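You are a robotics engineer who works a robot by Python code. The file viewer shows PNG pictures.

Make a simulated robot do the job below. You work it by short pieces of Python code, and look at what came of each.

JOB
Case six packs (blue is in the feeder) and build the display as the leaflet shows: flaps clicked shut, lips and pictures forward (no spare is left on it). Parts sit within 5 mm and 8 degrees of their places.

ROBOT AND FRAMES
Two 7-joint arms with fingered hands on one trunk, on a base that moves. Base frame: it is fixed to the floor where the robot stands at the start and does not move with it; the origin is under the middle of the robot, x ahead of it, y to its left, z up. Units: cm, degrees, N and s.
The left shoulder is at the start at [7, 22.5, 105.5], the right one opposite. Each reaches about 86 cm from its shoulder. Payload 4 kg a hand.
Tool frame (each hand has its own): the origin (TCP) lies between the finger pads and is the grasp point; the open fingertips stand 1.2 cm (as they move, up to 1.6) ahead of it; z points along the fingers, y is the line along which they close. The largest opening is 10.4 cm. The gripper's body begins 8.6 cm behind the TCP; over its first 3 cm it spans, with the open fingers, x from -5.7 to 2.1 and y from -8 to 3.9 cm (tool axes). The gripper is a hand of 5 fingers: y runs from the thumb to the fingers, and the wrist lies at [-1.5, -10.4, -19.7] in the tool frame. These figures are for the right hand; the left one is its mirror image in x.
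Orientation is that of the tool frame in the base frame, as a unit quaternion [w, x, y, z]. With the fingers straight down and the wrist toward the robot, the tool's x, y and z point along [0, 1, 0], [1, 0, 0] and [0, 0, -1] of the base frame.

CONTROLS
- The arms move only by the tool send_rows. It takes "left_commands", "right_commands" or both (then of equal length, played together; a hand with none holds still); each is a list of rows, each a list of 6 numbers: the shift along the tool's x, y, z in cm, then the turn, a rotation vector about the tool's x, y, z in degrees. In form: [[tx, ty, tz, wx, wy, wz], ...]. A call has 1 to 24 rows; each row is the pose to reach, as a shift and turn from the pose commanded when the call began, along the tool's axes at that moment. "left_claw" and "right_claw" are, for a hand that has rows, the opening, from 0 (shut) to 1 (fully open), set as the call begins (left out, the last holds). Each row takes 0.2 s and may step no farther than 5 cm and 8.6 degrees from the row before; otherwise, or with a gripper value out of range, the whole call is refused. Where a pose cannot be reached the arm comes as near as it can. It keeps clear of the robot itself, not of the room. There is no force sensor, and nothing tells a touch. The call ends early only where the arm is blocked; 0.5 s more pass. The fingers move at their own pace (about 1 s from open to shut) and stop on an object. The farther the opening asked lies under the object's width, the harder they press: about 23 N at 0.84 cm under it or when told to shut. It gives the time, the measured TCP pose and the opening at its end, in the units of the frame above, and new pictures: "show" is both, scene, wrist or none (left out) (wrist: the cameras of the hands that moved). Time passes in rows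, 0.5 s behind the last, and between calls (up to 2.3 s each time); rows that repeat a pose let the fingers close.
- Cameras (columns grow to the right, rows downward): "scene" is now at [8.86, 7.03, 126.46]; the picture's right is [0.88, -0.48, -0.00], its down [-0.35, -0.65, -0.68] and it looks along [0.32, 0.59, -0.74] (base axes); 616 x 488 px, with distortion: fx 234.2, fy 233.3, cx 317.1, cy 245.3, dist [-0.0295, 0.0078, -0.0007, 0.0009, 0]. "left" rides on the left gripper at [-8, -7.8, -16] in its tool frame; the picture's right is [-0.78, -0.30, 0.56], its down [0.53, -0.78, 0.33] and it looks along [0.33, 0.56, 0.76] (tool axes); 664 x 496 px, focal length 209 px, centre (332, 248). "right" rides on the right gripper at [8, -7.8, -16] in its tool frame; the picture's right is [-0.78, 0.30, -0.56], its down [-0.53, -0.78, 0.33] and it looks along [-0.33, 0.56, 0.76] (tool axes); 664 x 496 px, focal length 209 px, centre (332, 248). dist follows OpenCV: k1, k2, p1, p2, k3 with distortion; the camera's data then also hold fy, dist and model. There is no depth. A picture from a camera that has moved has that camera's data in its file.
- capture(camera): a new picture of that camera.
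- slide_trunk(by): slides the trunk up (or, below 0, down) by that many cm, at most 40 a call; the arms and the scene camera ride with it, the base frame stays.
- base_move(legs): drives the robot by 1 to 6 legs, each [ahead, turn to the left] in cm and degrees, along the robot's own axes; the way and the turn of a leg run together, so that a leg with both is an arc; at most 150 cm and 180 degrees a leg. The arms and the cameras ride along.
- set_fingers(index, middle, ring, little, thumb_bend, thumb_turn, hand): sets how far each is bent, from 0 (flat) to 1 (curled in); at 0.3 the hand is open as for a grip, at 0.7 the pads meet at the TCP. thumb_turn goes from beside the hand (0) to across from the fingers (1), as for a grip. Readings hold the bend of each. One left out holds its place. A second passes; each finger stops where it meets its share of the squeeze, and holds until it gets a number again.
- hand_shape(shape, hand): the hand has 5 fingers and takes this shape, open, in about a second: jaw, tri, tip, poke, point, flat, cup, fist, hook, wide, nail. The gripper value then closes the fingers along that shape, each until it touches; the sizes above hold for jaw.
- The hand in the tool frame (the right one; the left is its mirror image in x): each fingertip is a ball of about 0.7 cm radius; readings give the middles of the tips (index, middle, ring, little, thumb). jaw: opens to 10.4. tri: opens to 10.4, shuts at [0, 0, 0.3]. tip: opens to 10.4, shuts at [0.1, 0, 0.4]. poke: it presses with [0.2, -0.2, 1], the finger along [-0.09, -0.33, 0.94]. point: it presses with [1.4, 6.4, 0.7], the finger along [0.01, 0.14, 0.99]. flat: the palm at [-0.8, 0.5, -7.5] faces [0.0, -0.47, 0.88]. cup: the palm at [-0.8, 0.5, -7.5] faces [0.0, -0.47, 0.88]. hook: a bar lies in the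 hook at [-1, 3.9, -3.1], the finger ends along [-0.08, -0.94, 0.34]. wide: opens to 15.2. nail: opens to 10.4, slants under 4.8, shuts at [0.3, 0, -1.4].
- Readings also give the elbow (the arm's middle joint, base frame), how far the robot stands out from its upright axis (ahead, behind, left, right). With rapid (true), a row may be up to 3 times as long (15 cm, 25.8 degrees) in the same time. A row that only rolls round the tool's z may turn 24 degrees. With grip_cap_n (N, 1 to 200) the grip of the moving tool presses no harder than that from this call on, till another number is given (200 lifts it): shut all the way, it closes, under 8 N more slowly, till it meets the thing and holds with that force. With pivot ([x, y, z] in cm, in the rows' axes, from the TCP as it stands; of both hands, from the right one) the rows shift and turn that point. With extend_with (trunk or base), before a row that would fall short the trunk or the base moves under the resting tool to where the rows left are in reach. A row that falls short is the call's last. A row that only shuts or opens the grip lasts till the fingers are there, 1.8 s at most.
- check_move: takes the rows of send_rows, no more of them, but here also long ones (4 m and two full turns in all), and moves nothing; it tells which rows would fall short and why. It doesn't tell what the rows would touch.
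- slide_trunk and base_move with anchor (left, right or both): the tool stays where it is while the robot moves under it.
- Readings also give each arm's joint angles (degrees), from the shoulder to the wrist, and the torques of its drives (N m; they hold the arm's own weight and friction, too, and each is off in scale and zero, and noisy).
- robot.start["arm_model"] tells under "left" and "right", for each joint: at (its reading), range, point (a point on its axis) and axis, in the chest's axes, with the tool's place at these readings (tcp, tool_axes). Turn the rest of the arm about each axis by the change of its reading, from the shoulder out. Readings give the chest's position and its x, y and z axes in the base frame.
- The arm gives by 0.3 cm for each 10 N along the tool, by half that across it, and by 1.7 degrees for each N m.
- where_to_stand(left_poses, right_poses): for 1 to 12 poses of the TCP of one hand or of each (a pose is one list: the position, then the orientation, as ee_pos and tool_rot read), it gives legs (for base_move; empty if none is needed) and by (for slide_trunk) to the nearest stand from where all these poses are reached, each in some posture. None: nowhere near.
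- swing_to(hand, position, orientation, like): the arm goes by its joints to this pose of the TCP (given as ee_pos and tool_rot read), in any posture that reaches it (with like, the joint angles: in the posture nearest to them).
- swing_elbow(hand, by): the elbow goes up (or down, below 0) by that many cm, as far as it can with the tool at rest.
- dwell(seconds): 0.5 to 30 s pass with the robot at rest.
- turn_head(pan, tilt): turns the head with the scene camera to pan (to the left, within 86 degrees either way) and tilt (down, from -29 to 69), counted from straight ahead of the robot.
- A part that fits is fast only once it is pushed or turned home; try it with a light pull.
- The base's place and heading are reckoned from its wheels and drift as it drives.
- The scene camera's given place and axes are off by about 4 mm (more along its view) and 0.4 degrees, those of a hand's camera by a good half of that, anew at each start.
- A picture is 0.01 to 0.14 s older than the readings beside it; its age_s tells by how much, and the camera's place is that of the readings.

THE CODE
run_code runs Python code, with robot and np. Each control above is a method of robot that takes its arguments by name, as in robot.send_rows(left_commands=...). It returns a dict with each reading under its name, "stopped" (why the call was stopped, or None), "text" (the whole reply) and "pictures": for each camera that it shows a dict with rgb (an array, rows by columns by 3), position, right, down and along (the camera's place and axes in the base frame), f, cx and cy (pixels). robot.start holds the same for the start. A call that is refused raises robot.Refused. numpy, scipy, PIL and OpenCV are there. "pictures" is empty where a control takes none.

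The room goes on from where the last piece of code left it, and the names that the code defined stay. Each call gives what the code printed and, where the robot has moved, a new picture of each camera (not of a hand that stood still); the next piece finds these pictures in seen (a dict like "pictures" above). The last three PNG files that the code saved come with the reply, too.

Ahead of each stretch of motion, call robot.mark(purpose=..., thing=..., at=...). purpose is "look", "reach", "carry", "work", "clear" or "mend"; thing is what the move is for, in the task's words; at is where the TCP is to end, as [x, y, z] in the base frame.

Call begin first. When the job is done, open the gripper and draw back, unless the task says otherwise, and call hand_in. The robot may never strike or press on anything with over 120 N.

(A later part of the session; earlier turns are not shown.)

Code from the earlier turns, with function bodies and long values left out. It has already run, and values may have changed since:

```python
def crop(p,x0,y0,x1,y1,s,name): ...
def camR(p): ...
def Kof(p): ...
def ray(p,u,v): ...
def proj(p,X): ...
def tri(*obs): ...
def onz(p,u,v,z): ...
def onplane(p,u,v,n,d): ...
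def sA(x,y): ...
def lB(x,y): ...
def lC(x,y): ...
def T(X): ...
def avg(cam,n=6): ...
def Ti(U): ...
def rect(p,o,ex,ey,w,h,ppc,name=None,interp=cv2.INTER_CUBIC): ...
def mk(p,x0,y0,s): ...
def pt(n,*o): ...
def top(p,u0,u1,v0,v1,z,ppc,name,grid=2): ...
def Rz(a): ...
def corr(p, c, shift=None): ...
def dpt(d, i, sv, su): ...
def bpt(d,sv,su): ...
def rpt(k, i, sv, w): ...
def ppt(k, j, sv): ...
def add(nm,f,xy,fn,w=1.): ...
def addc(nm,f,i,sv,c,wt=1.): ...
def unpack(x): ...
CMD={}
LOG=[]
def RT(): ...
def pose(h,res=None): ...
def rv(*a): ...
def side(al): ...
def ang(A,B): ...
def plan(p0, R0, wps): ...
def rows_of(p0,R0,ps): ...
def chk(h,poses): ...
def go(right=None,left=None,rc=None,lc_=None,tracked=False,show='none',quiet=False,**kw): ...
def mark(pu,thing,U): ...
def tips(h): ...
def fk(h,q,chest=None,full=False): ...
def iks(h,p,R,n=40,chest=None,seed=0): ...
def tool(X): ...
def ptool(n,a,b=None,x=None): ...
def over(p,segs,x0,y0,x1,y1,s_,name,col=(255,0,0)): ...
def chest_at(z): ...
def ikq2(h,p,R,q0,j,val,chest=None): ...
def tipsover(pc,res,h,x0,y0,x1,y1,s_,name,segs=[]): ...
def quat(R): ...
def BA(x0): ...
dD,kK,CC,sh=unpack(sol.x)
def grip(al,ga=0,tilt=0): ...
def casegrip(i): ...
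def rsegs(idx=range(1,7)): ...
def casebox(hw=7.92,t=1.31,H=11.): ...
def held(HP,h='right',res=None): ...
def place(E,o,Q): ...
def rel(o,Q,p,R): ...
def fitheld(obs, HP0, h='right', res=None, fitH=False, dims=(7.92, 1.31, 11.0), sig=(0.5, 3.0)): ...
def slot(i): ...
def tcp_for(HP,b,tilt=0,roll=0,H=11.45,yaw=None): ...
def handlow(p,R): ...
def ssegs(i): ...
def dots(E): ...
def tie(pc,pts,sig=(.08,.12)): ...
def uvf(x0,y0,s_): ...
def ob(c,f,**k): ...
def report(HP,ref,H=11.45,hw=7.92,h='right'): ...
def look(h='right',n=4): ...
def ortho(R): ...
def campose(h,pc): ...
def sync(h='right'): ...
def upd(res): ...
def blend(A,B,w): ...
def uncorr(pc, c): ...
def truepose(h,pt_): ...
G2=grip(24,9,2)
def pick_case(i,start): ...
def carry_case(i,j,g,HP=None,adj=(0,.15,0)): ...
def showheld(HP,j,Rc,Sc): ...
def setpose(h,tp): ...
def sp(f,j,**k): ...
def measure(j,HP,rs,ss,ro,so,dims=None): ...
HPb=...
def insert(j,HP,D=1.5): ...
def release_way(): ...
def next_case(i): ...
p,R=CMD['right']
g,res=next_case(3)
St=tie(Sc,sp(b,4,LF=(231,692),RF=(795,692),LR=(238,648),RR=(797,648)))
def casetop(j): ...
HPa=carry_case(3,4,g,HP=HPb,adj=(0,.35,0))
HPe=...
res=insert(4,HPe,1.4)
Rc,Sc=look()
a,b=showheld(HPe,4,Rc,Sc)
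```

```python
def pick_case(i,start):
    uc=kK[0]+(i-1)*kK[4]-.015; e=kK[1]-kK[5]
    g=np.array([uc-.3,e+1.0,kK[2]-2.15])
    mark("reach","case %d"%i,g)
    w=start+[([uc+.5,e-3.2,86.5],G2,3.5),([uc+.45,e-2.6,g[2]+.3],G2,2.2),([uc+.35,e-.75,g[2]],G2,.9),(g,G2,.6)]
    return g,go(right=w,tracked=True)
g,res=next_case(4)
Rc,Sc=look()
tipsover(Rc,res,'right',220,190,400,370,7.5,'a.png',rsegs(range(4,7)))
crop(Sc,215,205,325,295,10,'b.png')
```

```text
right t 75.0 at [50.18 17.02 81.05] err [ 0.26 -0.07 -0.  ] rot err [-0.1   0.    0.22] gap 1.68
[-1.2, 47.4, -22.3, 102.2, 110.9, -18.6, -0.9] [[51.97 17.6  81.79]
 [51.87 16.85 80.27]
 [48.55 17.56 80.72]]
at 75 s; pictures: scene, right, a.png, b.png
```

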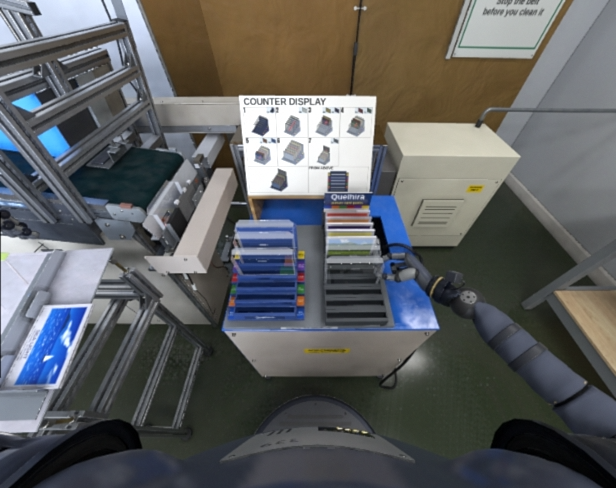

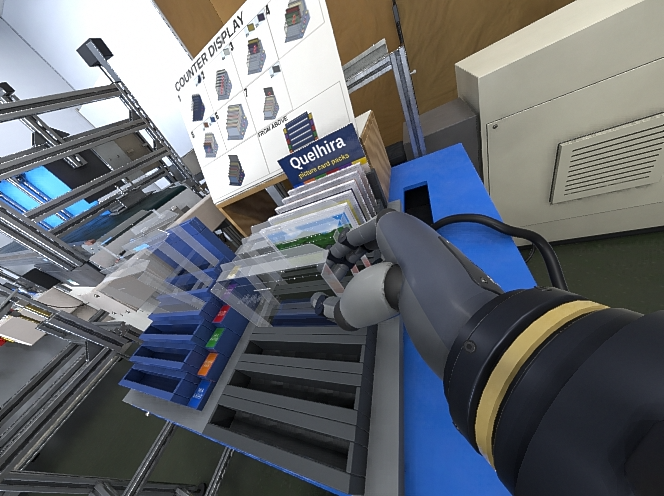

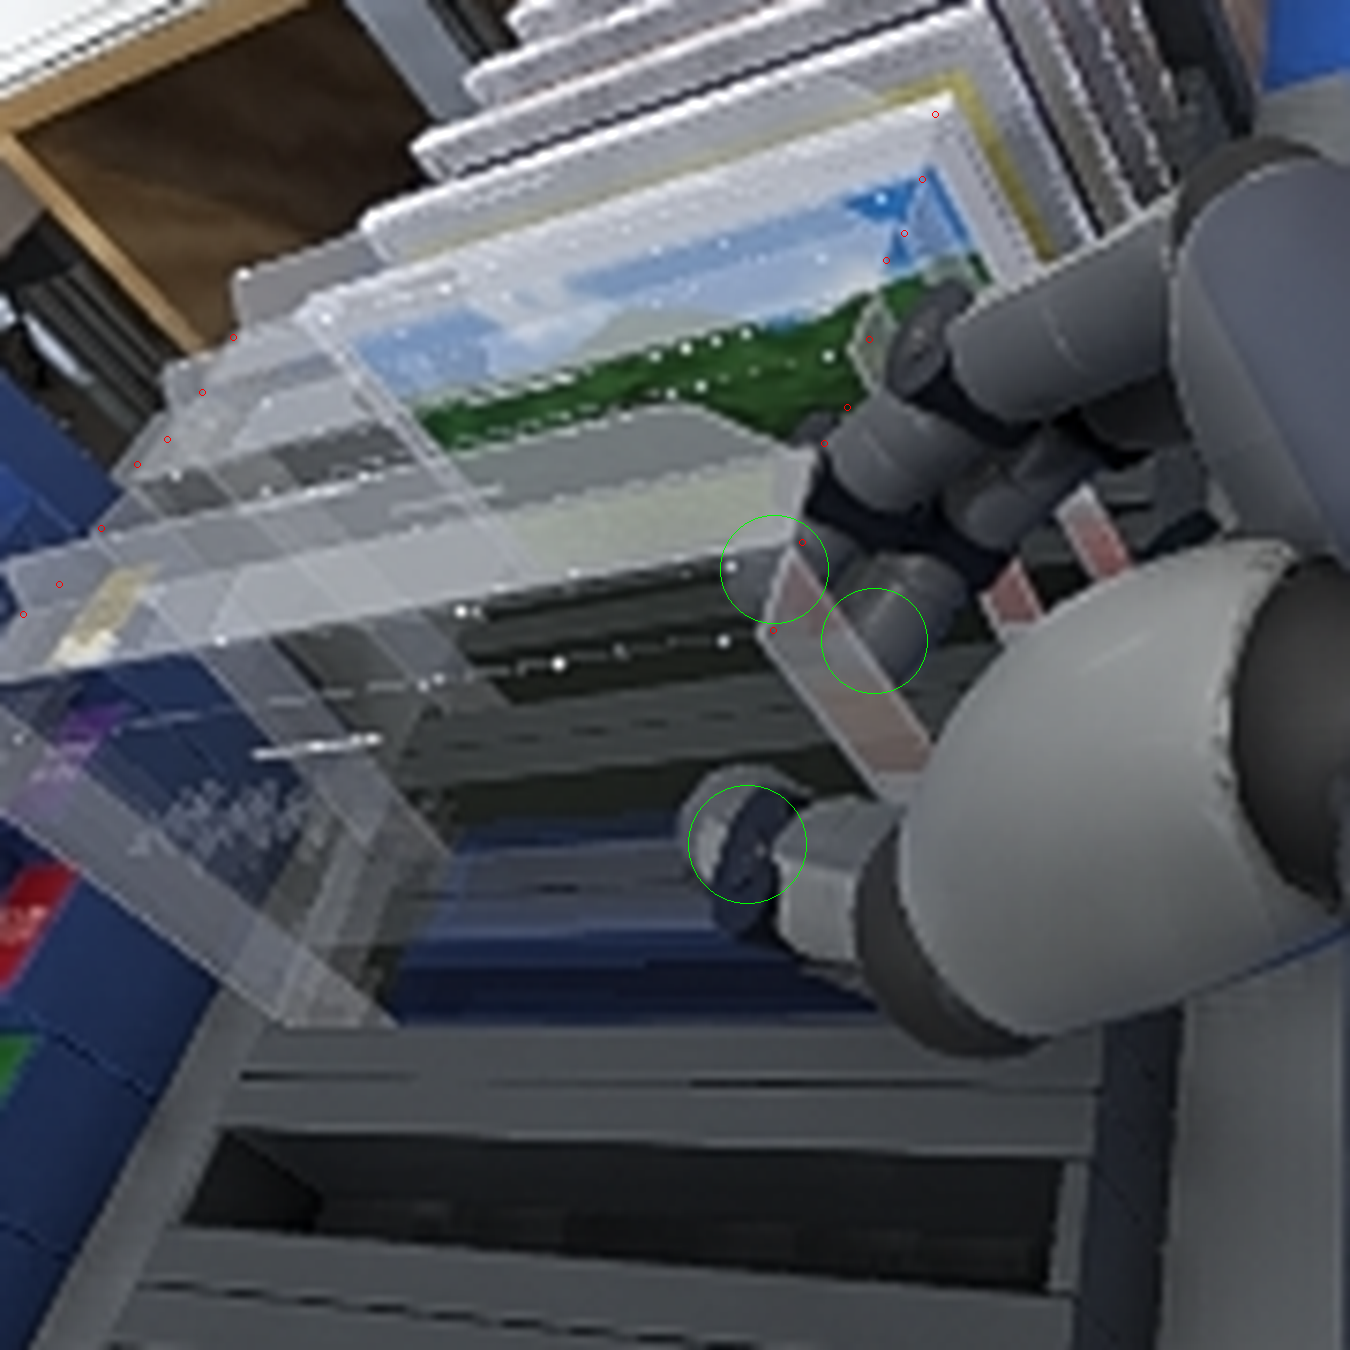

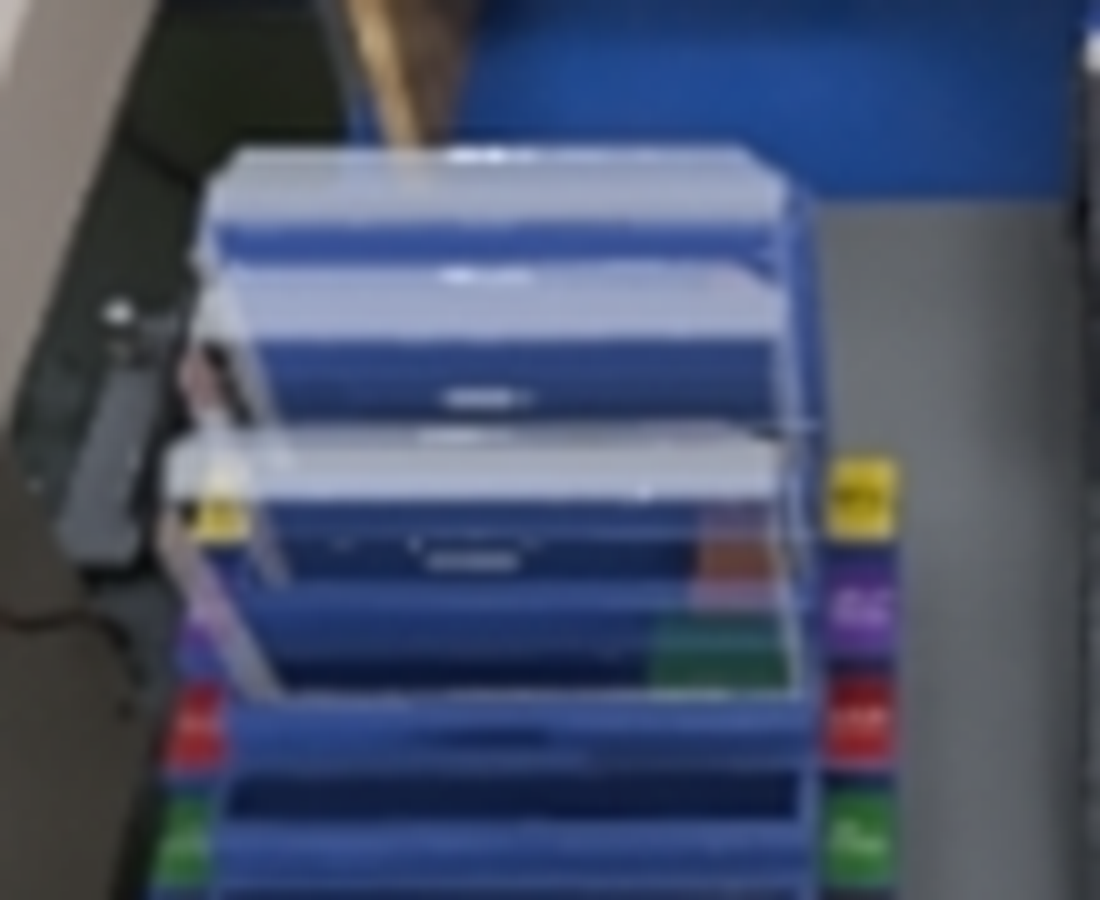

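```python
b=uvf(215,205,10)
St=tie(Sc,sp(b,3,LF=(222,820),RF=(798,818),LR=(232,770),RR=(800,768)))
for j,pts in {4:[(165,503),(780,497)],5:[(195,340),(783,337)],6:[(205,225),(785,220)]}.items(): print(j,[T(onz(St,*b(*xy),casetop(j)[2]))-casetop(j)-[.655,0,0] for xy in pts])
def carry_case(i,j,g,HP,adj=(0,0,0)):
    g=g+np.array(adj)
    p1,R1=tcp_for(HP,slot(j)+[-.1,0,1.4],7)
    mark("carry","case %d to slot %d"%(i,j),p1-[0,0,3])
    # the rack in front is empty now: lift clear of it, come forward, then go left
    zc=p1[2]+2.5
    w=[(g,G2,1)]*4+[(g+[0,0,3.6],G2,1.2),(g+[-1.2,0,6],G2,2.4),([min(g[0]-4.5,p1[0]),g[1]+2,max(zc-1.5,g[2]+7)],G2,3),([p1[0]-2,p1[1]-14,max(zc,g[2]+7.5)],R1,3.8),([p1[0]-1.5,p1[1]-.5,p1[2]+1.8],R1,3.2),(p1,R1,.9)]
    res=go(right=w,rc=0,grip_cap_n=15,tracked=True); print(res['right_joint angles']); return HP
HPa=carry_case(4,3,g,HP=HPe,adj=(-.05,.05,0))
Rc,Sc=look(); a,b=showheld(HPa,3,Rc,Sc)
```

```text
tie [ 0.01 -0.01  0.    0.02  0.02  0.  ] res [-0.02 -0.1  -0.04 -0.12  0.11  0.08  0.04  0.06]
4 [array([-1.17,  7.78,  0.  ]), array([-1.08, -8.19,  0.  ])]
5 [array([0.14, 7.67, 0.  ]), array([ 0.14, -8.11,  0.  ])]
6 [array([-0.  ,  7.77,  0.  ]), array([ 0.07, -8.08,  0.  ])]
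right t 80.2 at [46.35 42.12 88.06] err [ 0.17 -0.09 -0.08] rot err [0.   0.06 0.39] gap 0.73
[42.4, 36.7, -85.3, 116.0, 143.0, 35.7, -22.8]
at 80 s; pictures: scene, right, a.png, b.png
```

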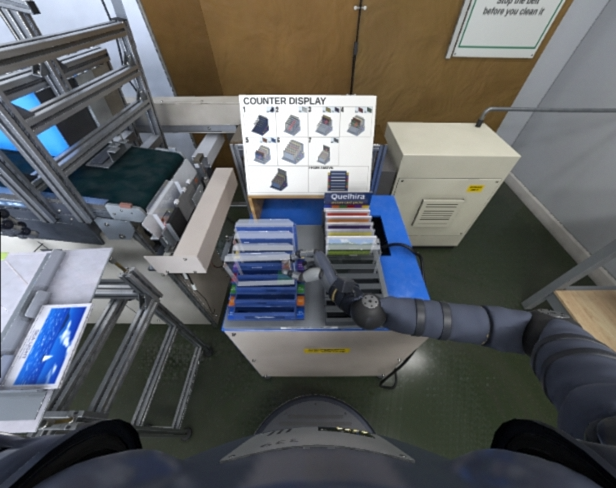

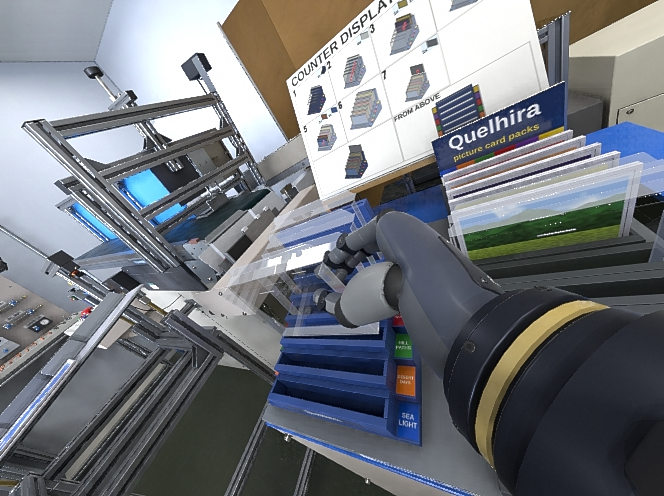

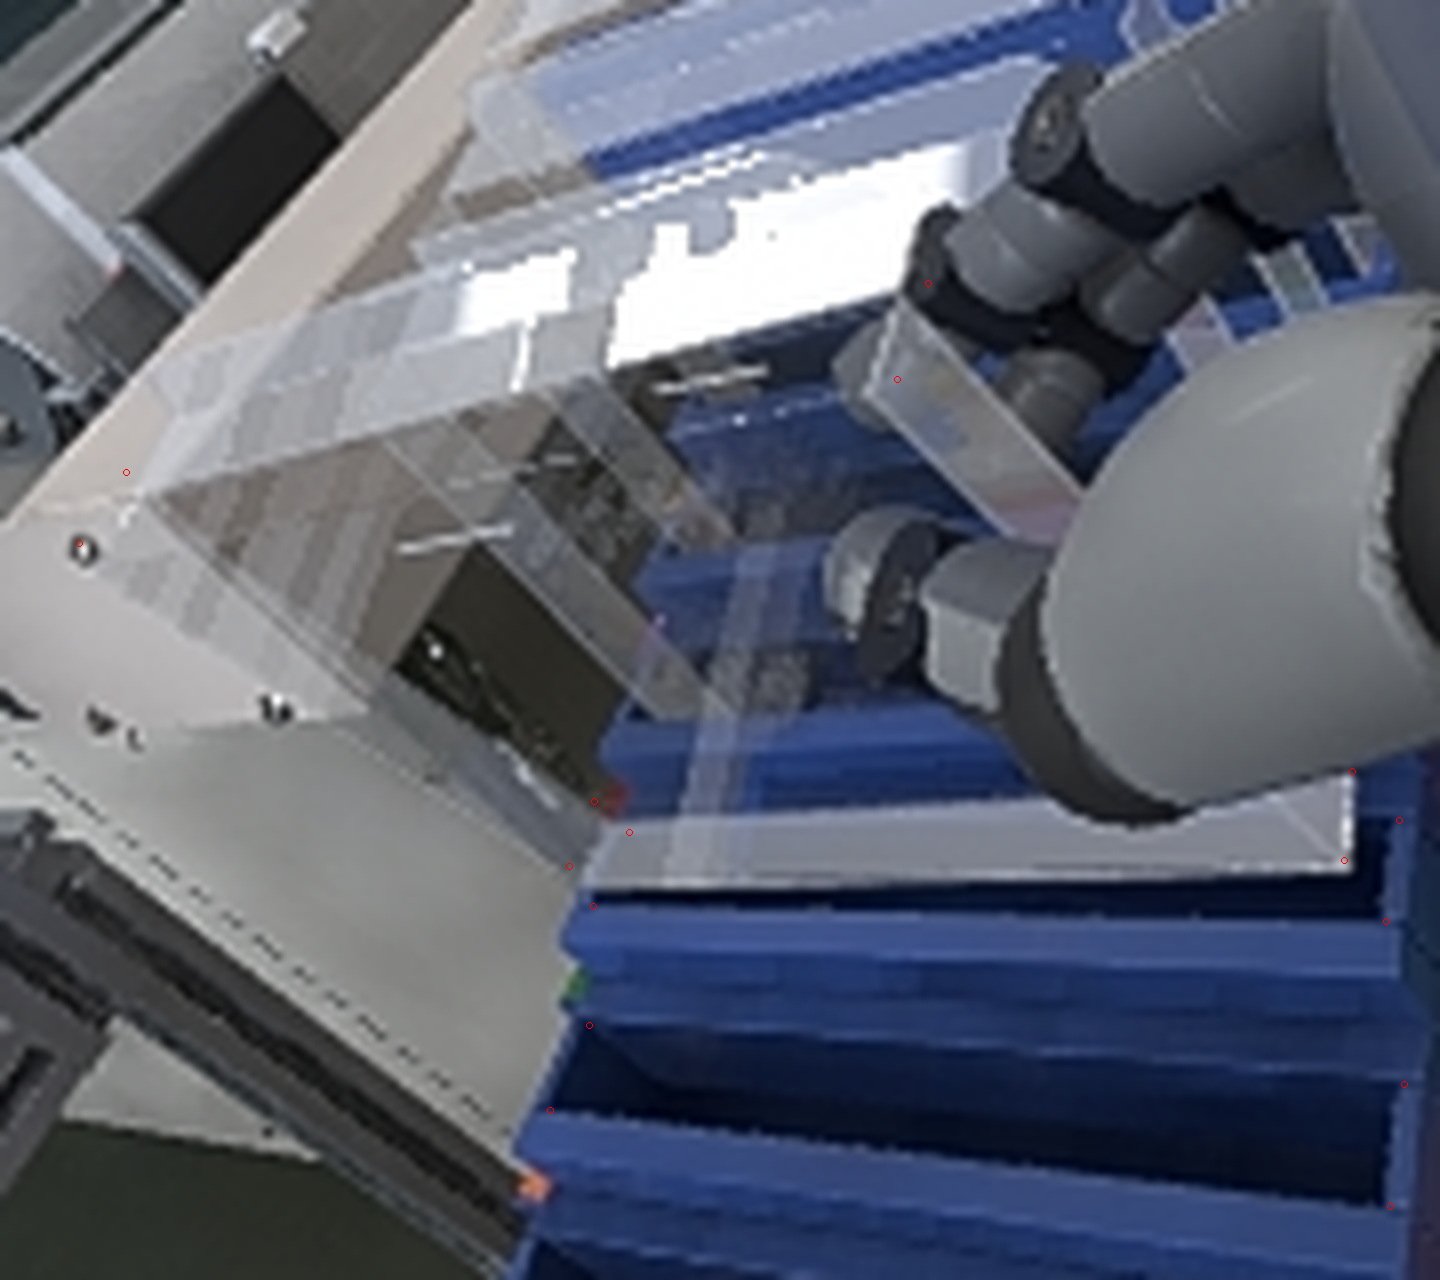

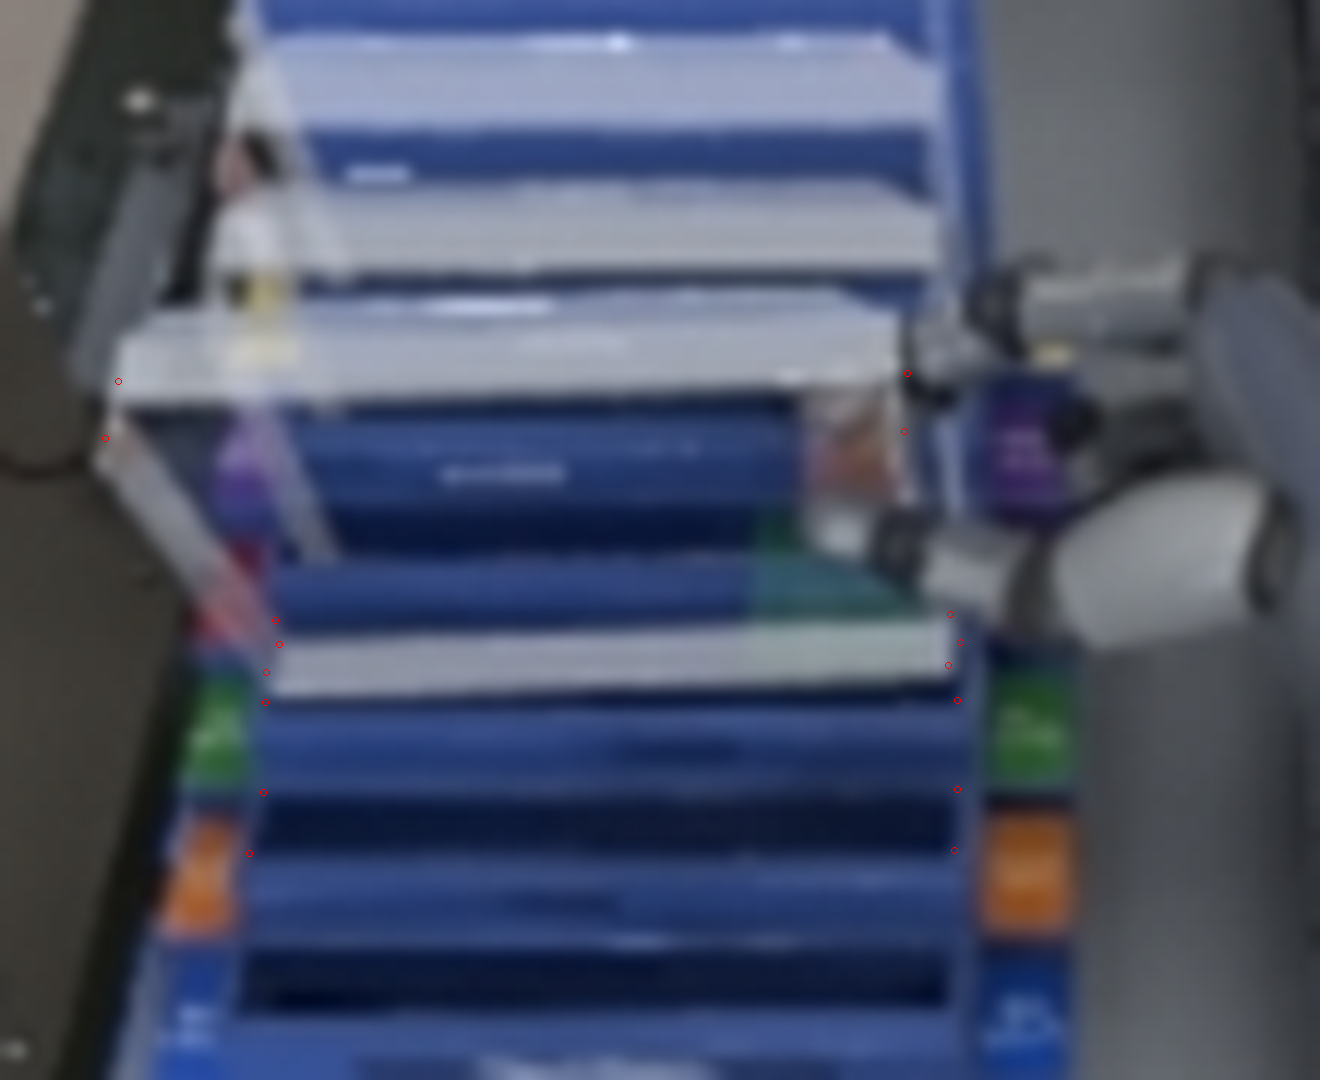

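```python
def insert(j,HP,D=1.6):
    s_=slot(j)
    w=[(*tcp_for(HP,s_+[0,0,.6],8,1),.5),(*tcp_for(HP,s_+[0,0,-.1],8,1),.35),(*tcp_for(HP,s_+[-.2,0,-.2],8,1),.35),(*tcp_for(HP,s_+[-.42,0,-.35],8,.7),.35),(*tcp_for(HP,s_+[-.3,0,-.8],7,.3),.35),(*tcp_for(HP,s_+[-.05,0,-D],3.5,0),.45)]
    return go(right=w,tracked=True)
HPe=measure(3,HPa,sp(a,3,LF=(585,905),RF=(1380,920),RR=(1390,817))+sp(a,2,LR=(585,1023),LF=(545,1110),RR=(1398,1083),RF=(1383,1207)),sp(b,2,LF=(253,857),RF=(953,855),LR=(265,797),RR=(955,795)),
 dict(TRF=(866,395),TRH=(900,297),TLF=(95,570),TLH=(143,497),BLF=(580,888),BLR=(605,822),BRF=(1351,872),BRR=(1356,775)),dict(BLF=(270,697),BRF=(950,677),BLR=(280,640),BRR=(952,618),TLH=(112,407),TRH=(900,383)))
res=insert(3,HPe); print(res['right_joint angles'],res['right_joint torques'],LOG[-2]['right_joint torques'])
Rc,Sc=look(); a,b=showheld(HPe,3,Rc,Sc)
```

```text
tie [ 0.06  0.02  0.01 -0.03  0.07 -0.03] res [ 0.38  0.04 -0.05 -0.05  0.32  0.28 -0.15  0.14 -0.1  -0.05 -0.14  0.    0.   -0.25]
tie [ 0.   -0.02 -0.    0.05 -0.01  0.01] res [-0.26  0.02  0.12 -0.04 -0.09 -0.08  0.24 -0.14]
true-cmd [ 0.07 -0.03 -0.05] [-0.06  0.09  0.27]
fit [ 0.02  0.26 -0.41 -1.84  0.34  0.16  0.  ] sd [0.06 0.06 0.06 0.2  0.27 0.2  0.5 ] res px [ 0.37 -0.33  0.16  0.06 -0.34  0.01 -0.5   0.33  0.57 -0.09  0.63 -0.08 -0.86 -0.17 -0.53  0.89  0.53 -0.38  0.1  -0.09  0.46  0.1   0.09  0.55  0.05 -0.27
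 -0.69 -0.01]
roll/tilt/yaw [-1.9  -6.57  0.21] bottom L [-0.09 -0.15  0.67] R [-0.06 -0.14  1.19]
right t 82.8 at [46.83 42.05 85.46] err [0.07 0.04 0.09] rot err [-0.12 -0.07  0.19] gap 0.68
[39.1, 36.0, -83.6, 111.5, 139.5, 31.8, -17.7] [10.55, 2.07, 5.73, 5.2, -0.57, 0.3, 0.0] [9.88, 1.2, 5.98, 4.86, -0.77, 0.21, 0.05]
at 83 s; pictures: scene, right, a.png, b.png
```

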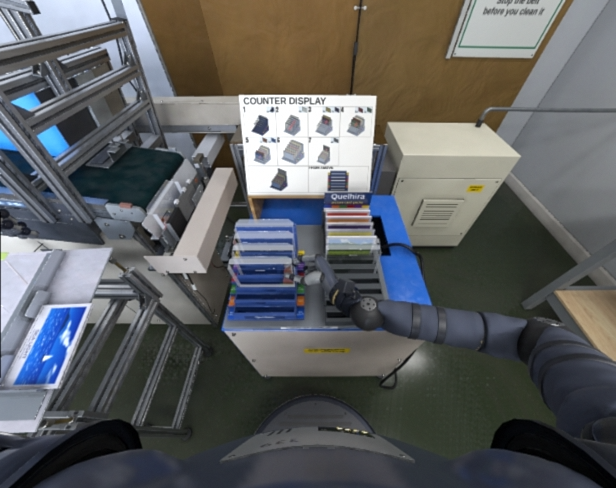

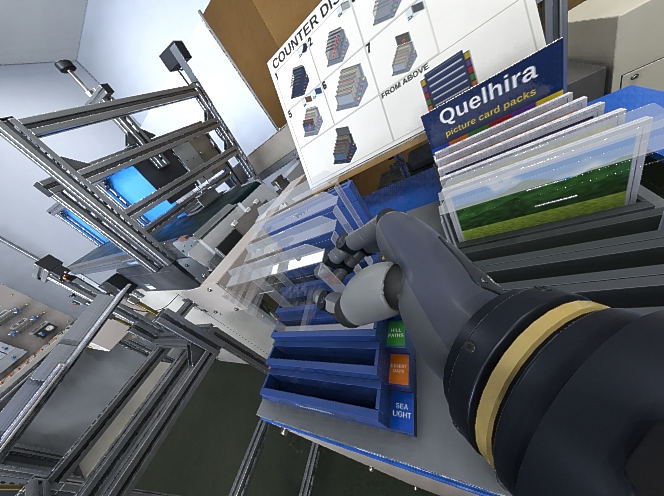

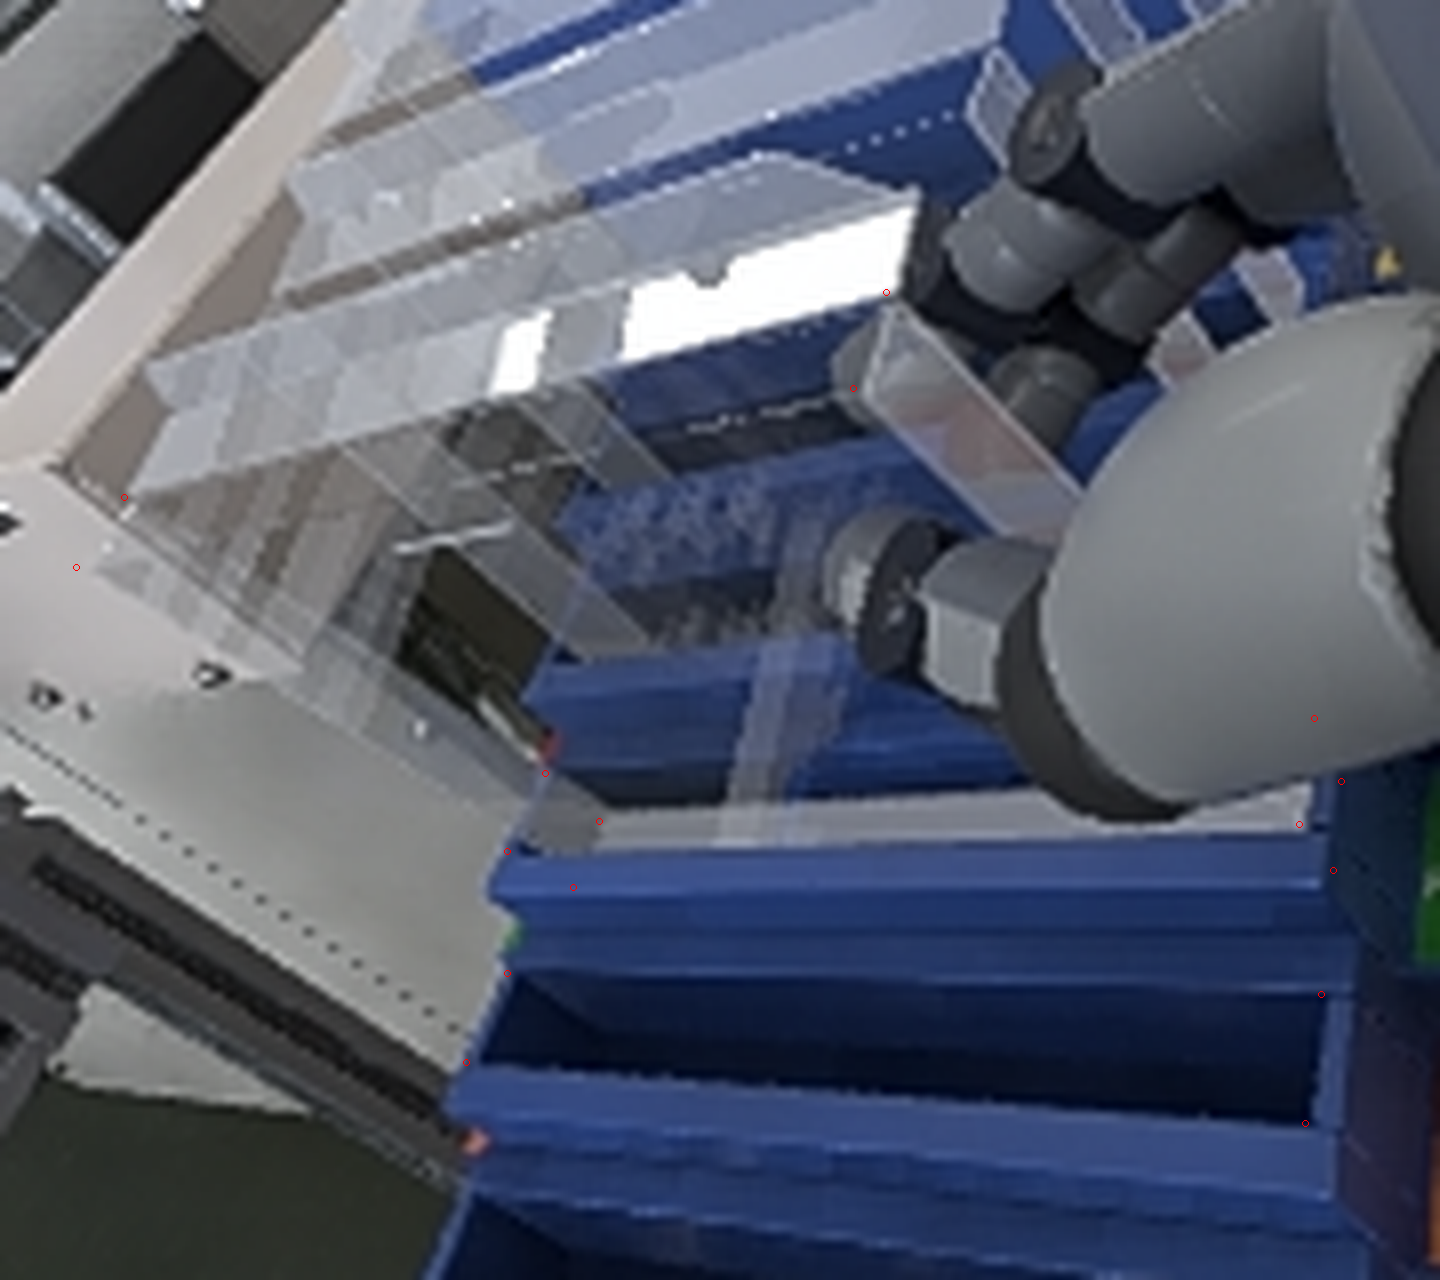

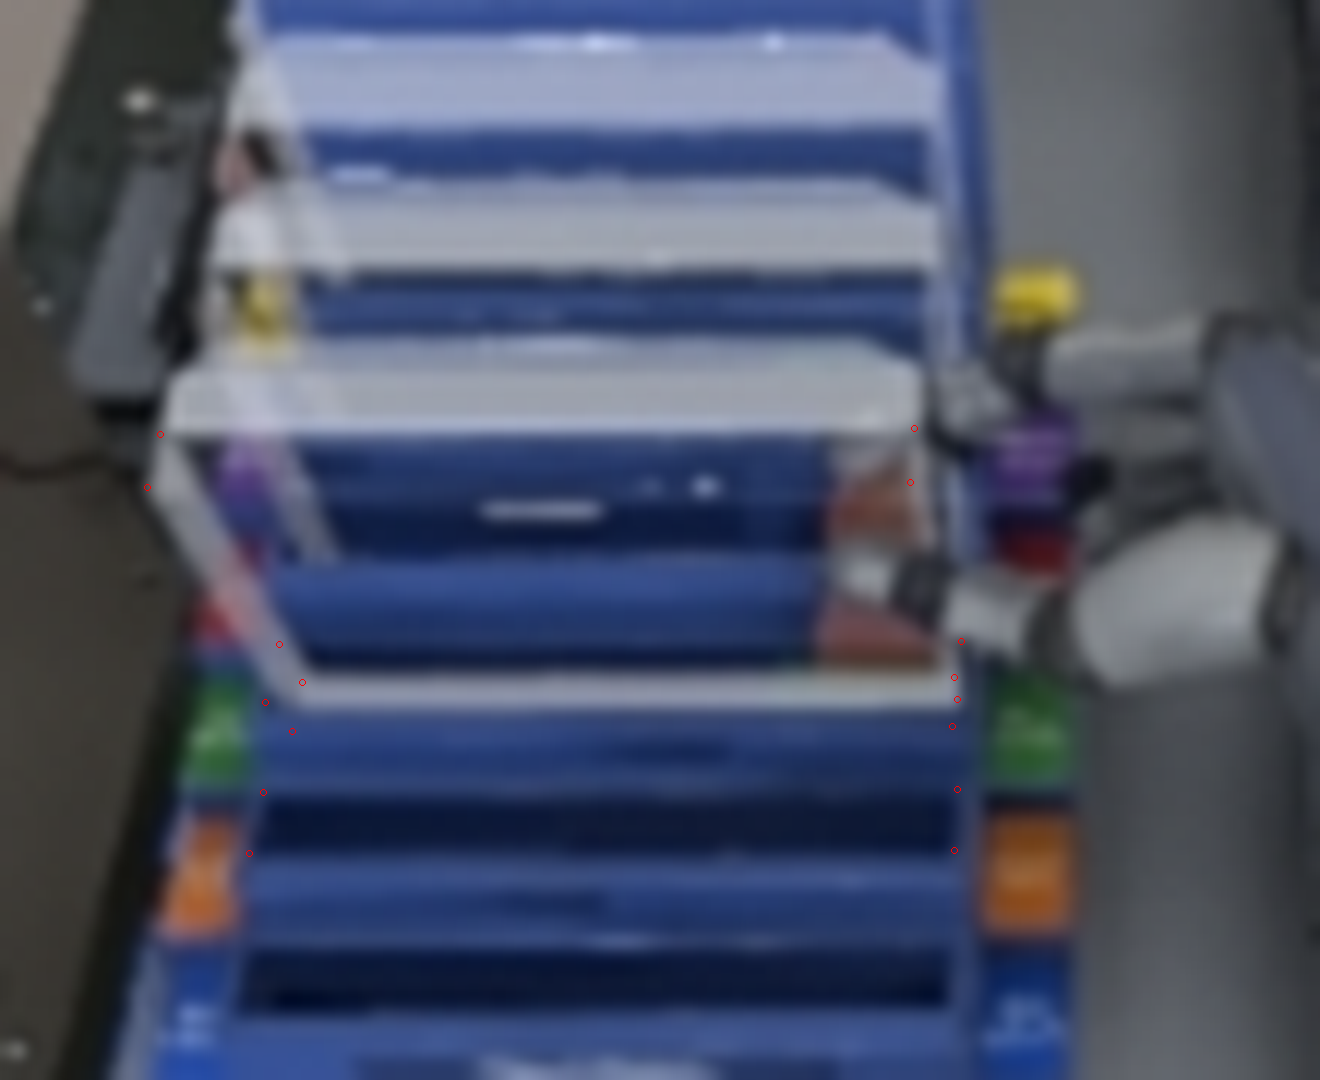

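```python
def next_case(i,du=.45):
    p,R=CMD['right']; mark("clear","case %d"%(i-1),p+[-1,-6,1.5])
    uc=kK[0]+(i-1)*kK[4]-.015; e=kK[1]-kK[5]
    res=go(right=release_way()[:4]+[(p+[-.8,-6,1.5],R,2.2)],rc=.175,tracked=True,quiet=True)
    if res['stopped']: return None,res
    g=np.array([uc-.3,e+1.0,kK[2]-2.15]); mark("reach","case %d"%i,g)
    z=max(85.5,p[2]+1.5)
    w=[([p[0],22,z],G2,4),([uc-5,e-3,84],G2,3.8),([uc+du,e-3,g[2]+.5],G2,2.5),([uc+du,e-.75,g[2]],G2,.9),(g,G2,.6)]
    res=go(right=w,tracked=True); print(res['right_joint angles'],tips('right')[[0,1,4]]); return g,res
g,res=next_case(5)
Rc,Sc=look()
tipsover(Rc,res,'right',220,190,400,370,7.5,'a.png',rsegs(range(5,7)))
crop(Sc,215,215,325,305,10,'b.png')
```

```text
right t 90.1 at [53.52 17.06 81.11] err [-0.   -0.03  0.06] rot err [ 0.21 -0.23  0.14] gap 1.66
[4.7, 43.6, -22.8, 96.5, 107.8, -22.1, 1.3] [[55.1  17.51 81.93]
 [55.17 16.79 80.29]
 [51.84 17.55 80.8 ]]
at 90 s; pictures: scene, right, a.png, b.png
```

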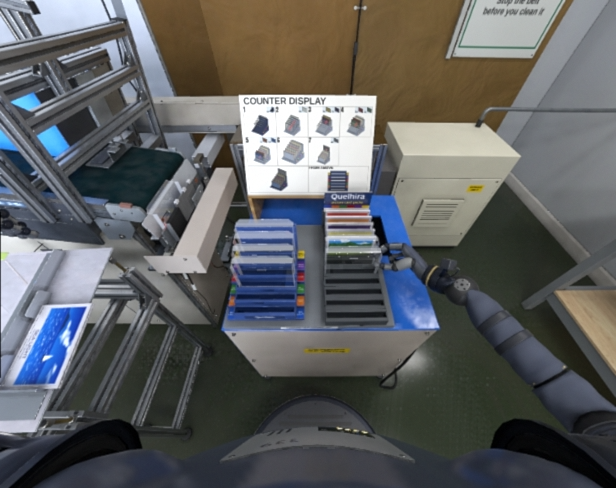

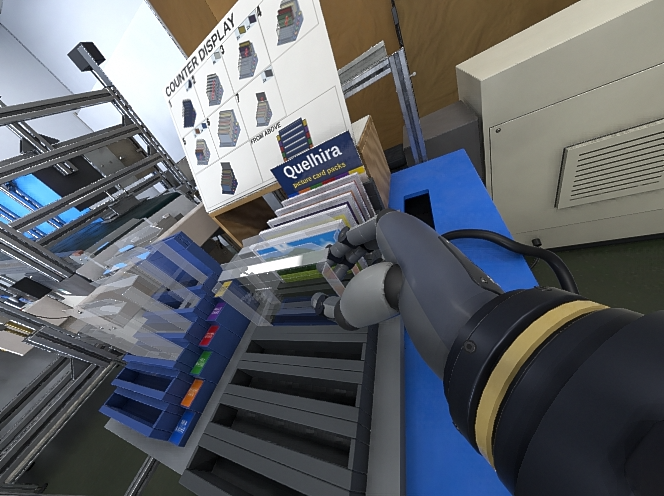

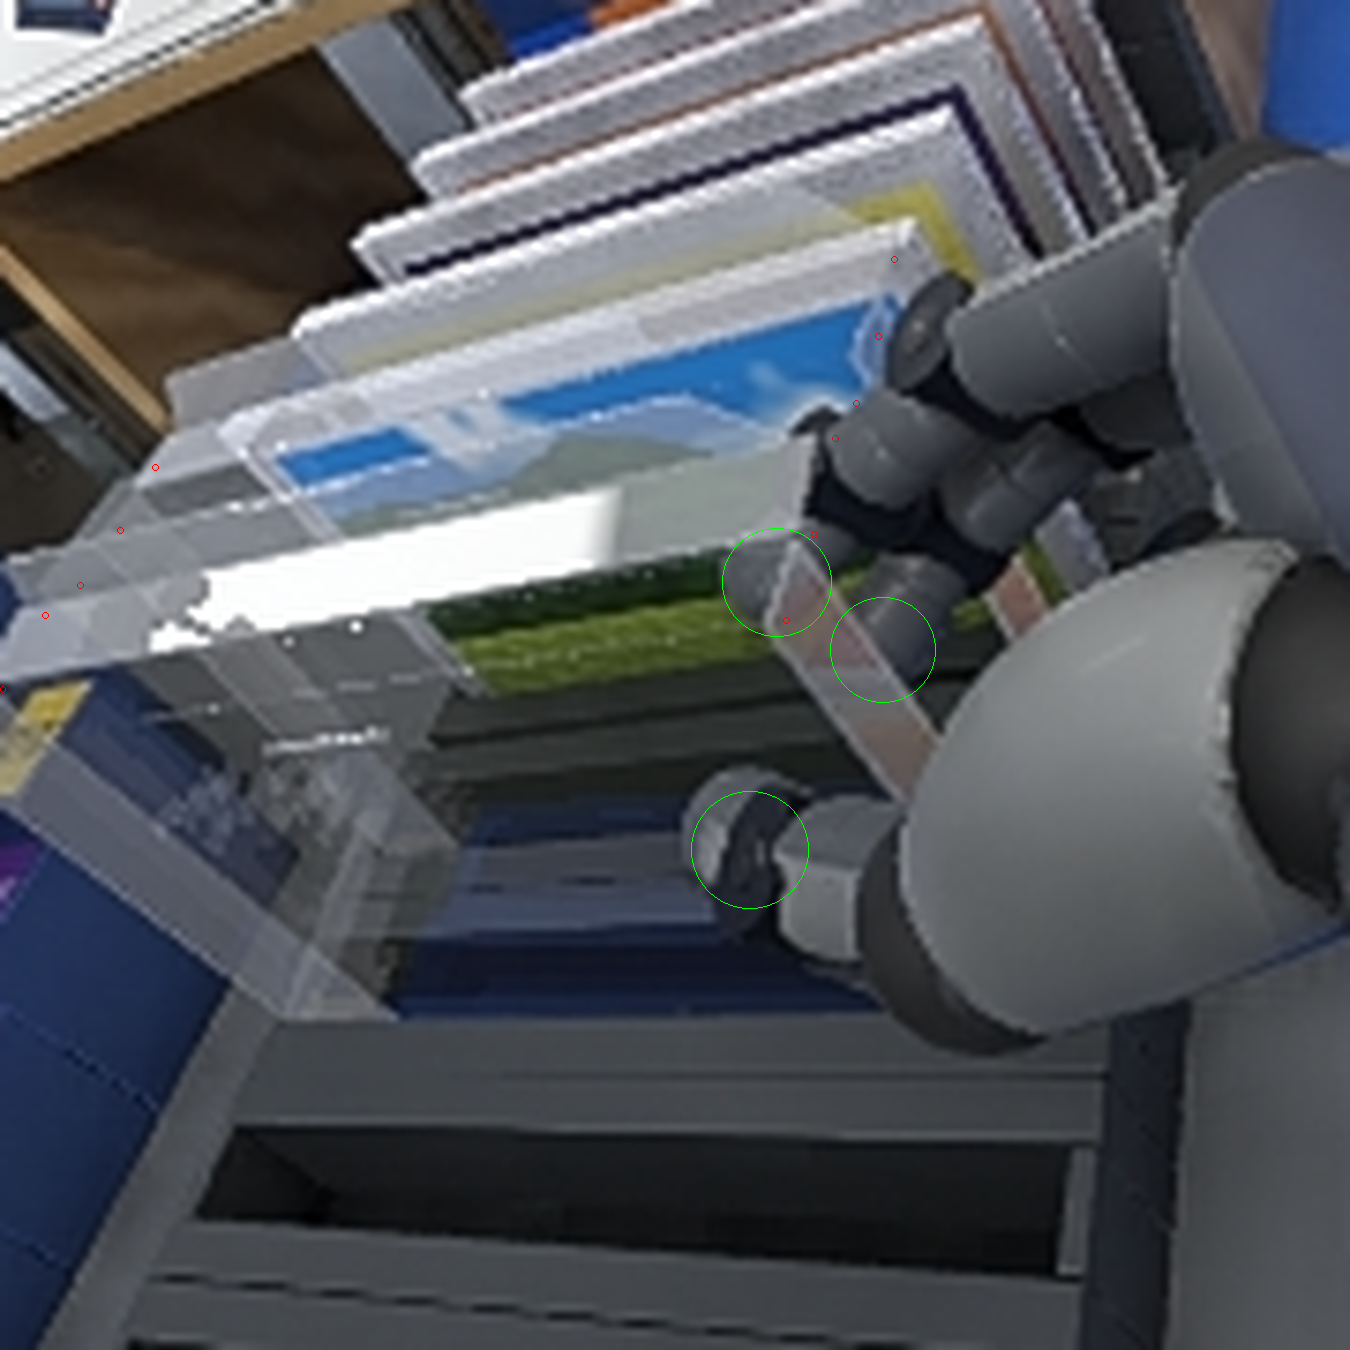

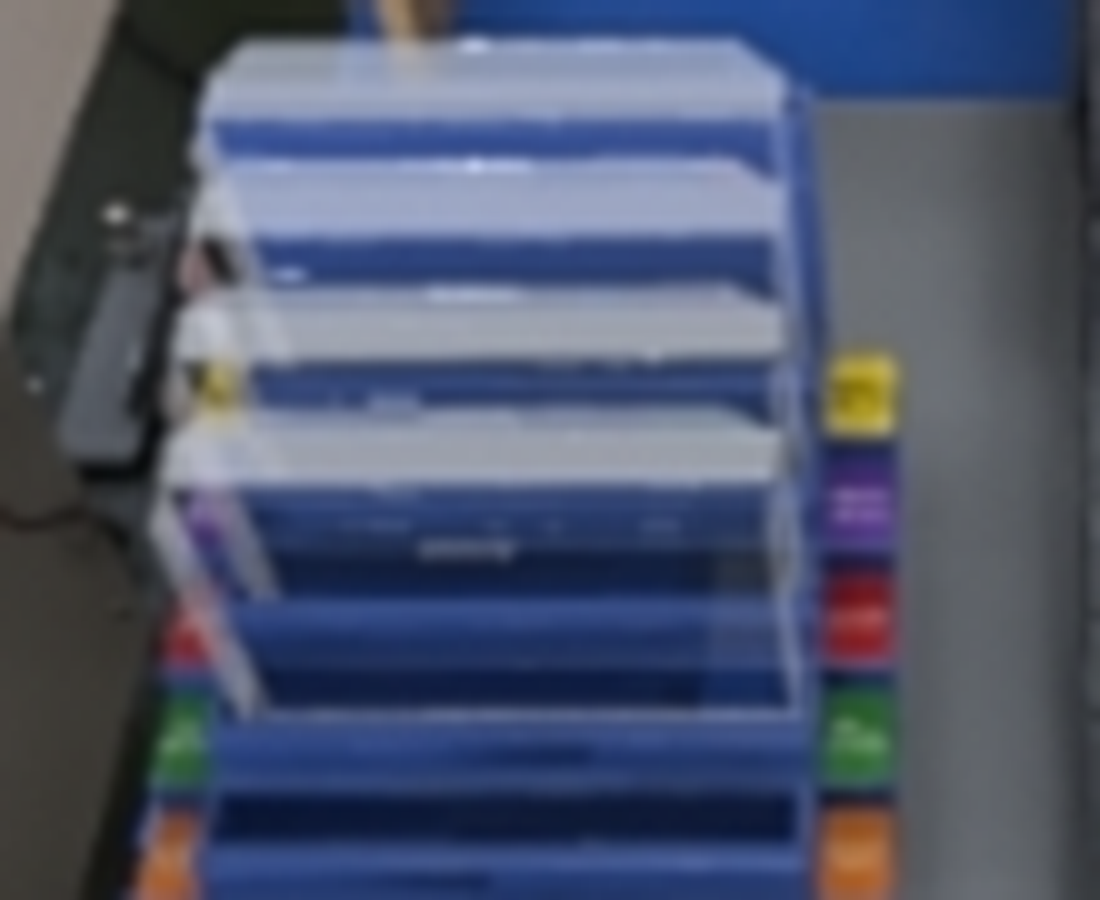

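```python
HPa=carry_case(5,2,g,HP=blend(HPb,HPe,.5))
Rc,Sc=look(); a,b=showheld(HPa,2,Rc,Sc)
```

```text
right t 96.0 at [43.08 41.88 87.29] err [ 0.26 -0.15  0.23] rot err [ 0.05 -0.21  0.15] gap 0.85
[-9.0, 9.6, -30.1, 119.1, 29.4, -26.1, 46.1]
at 96 s; pictures: scene, right, a.png, b.png
```

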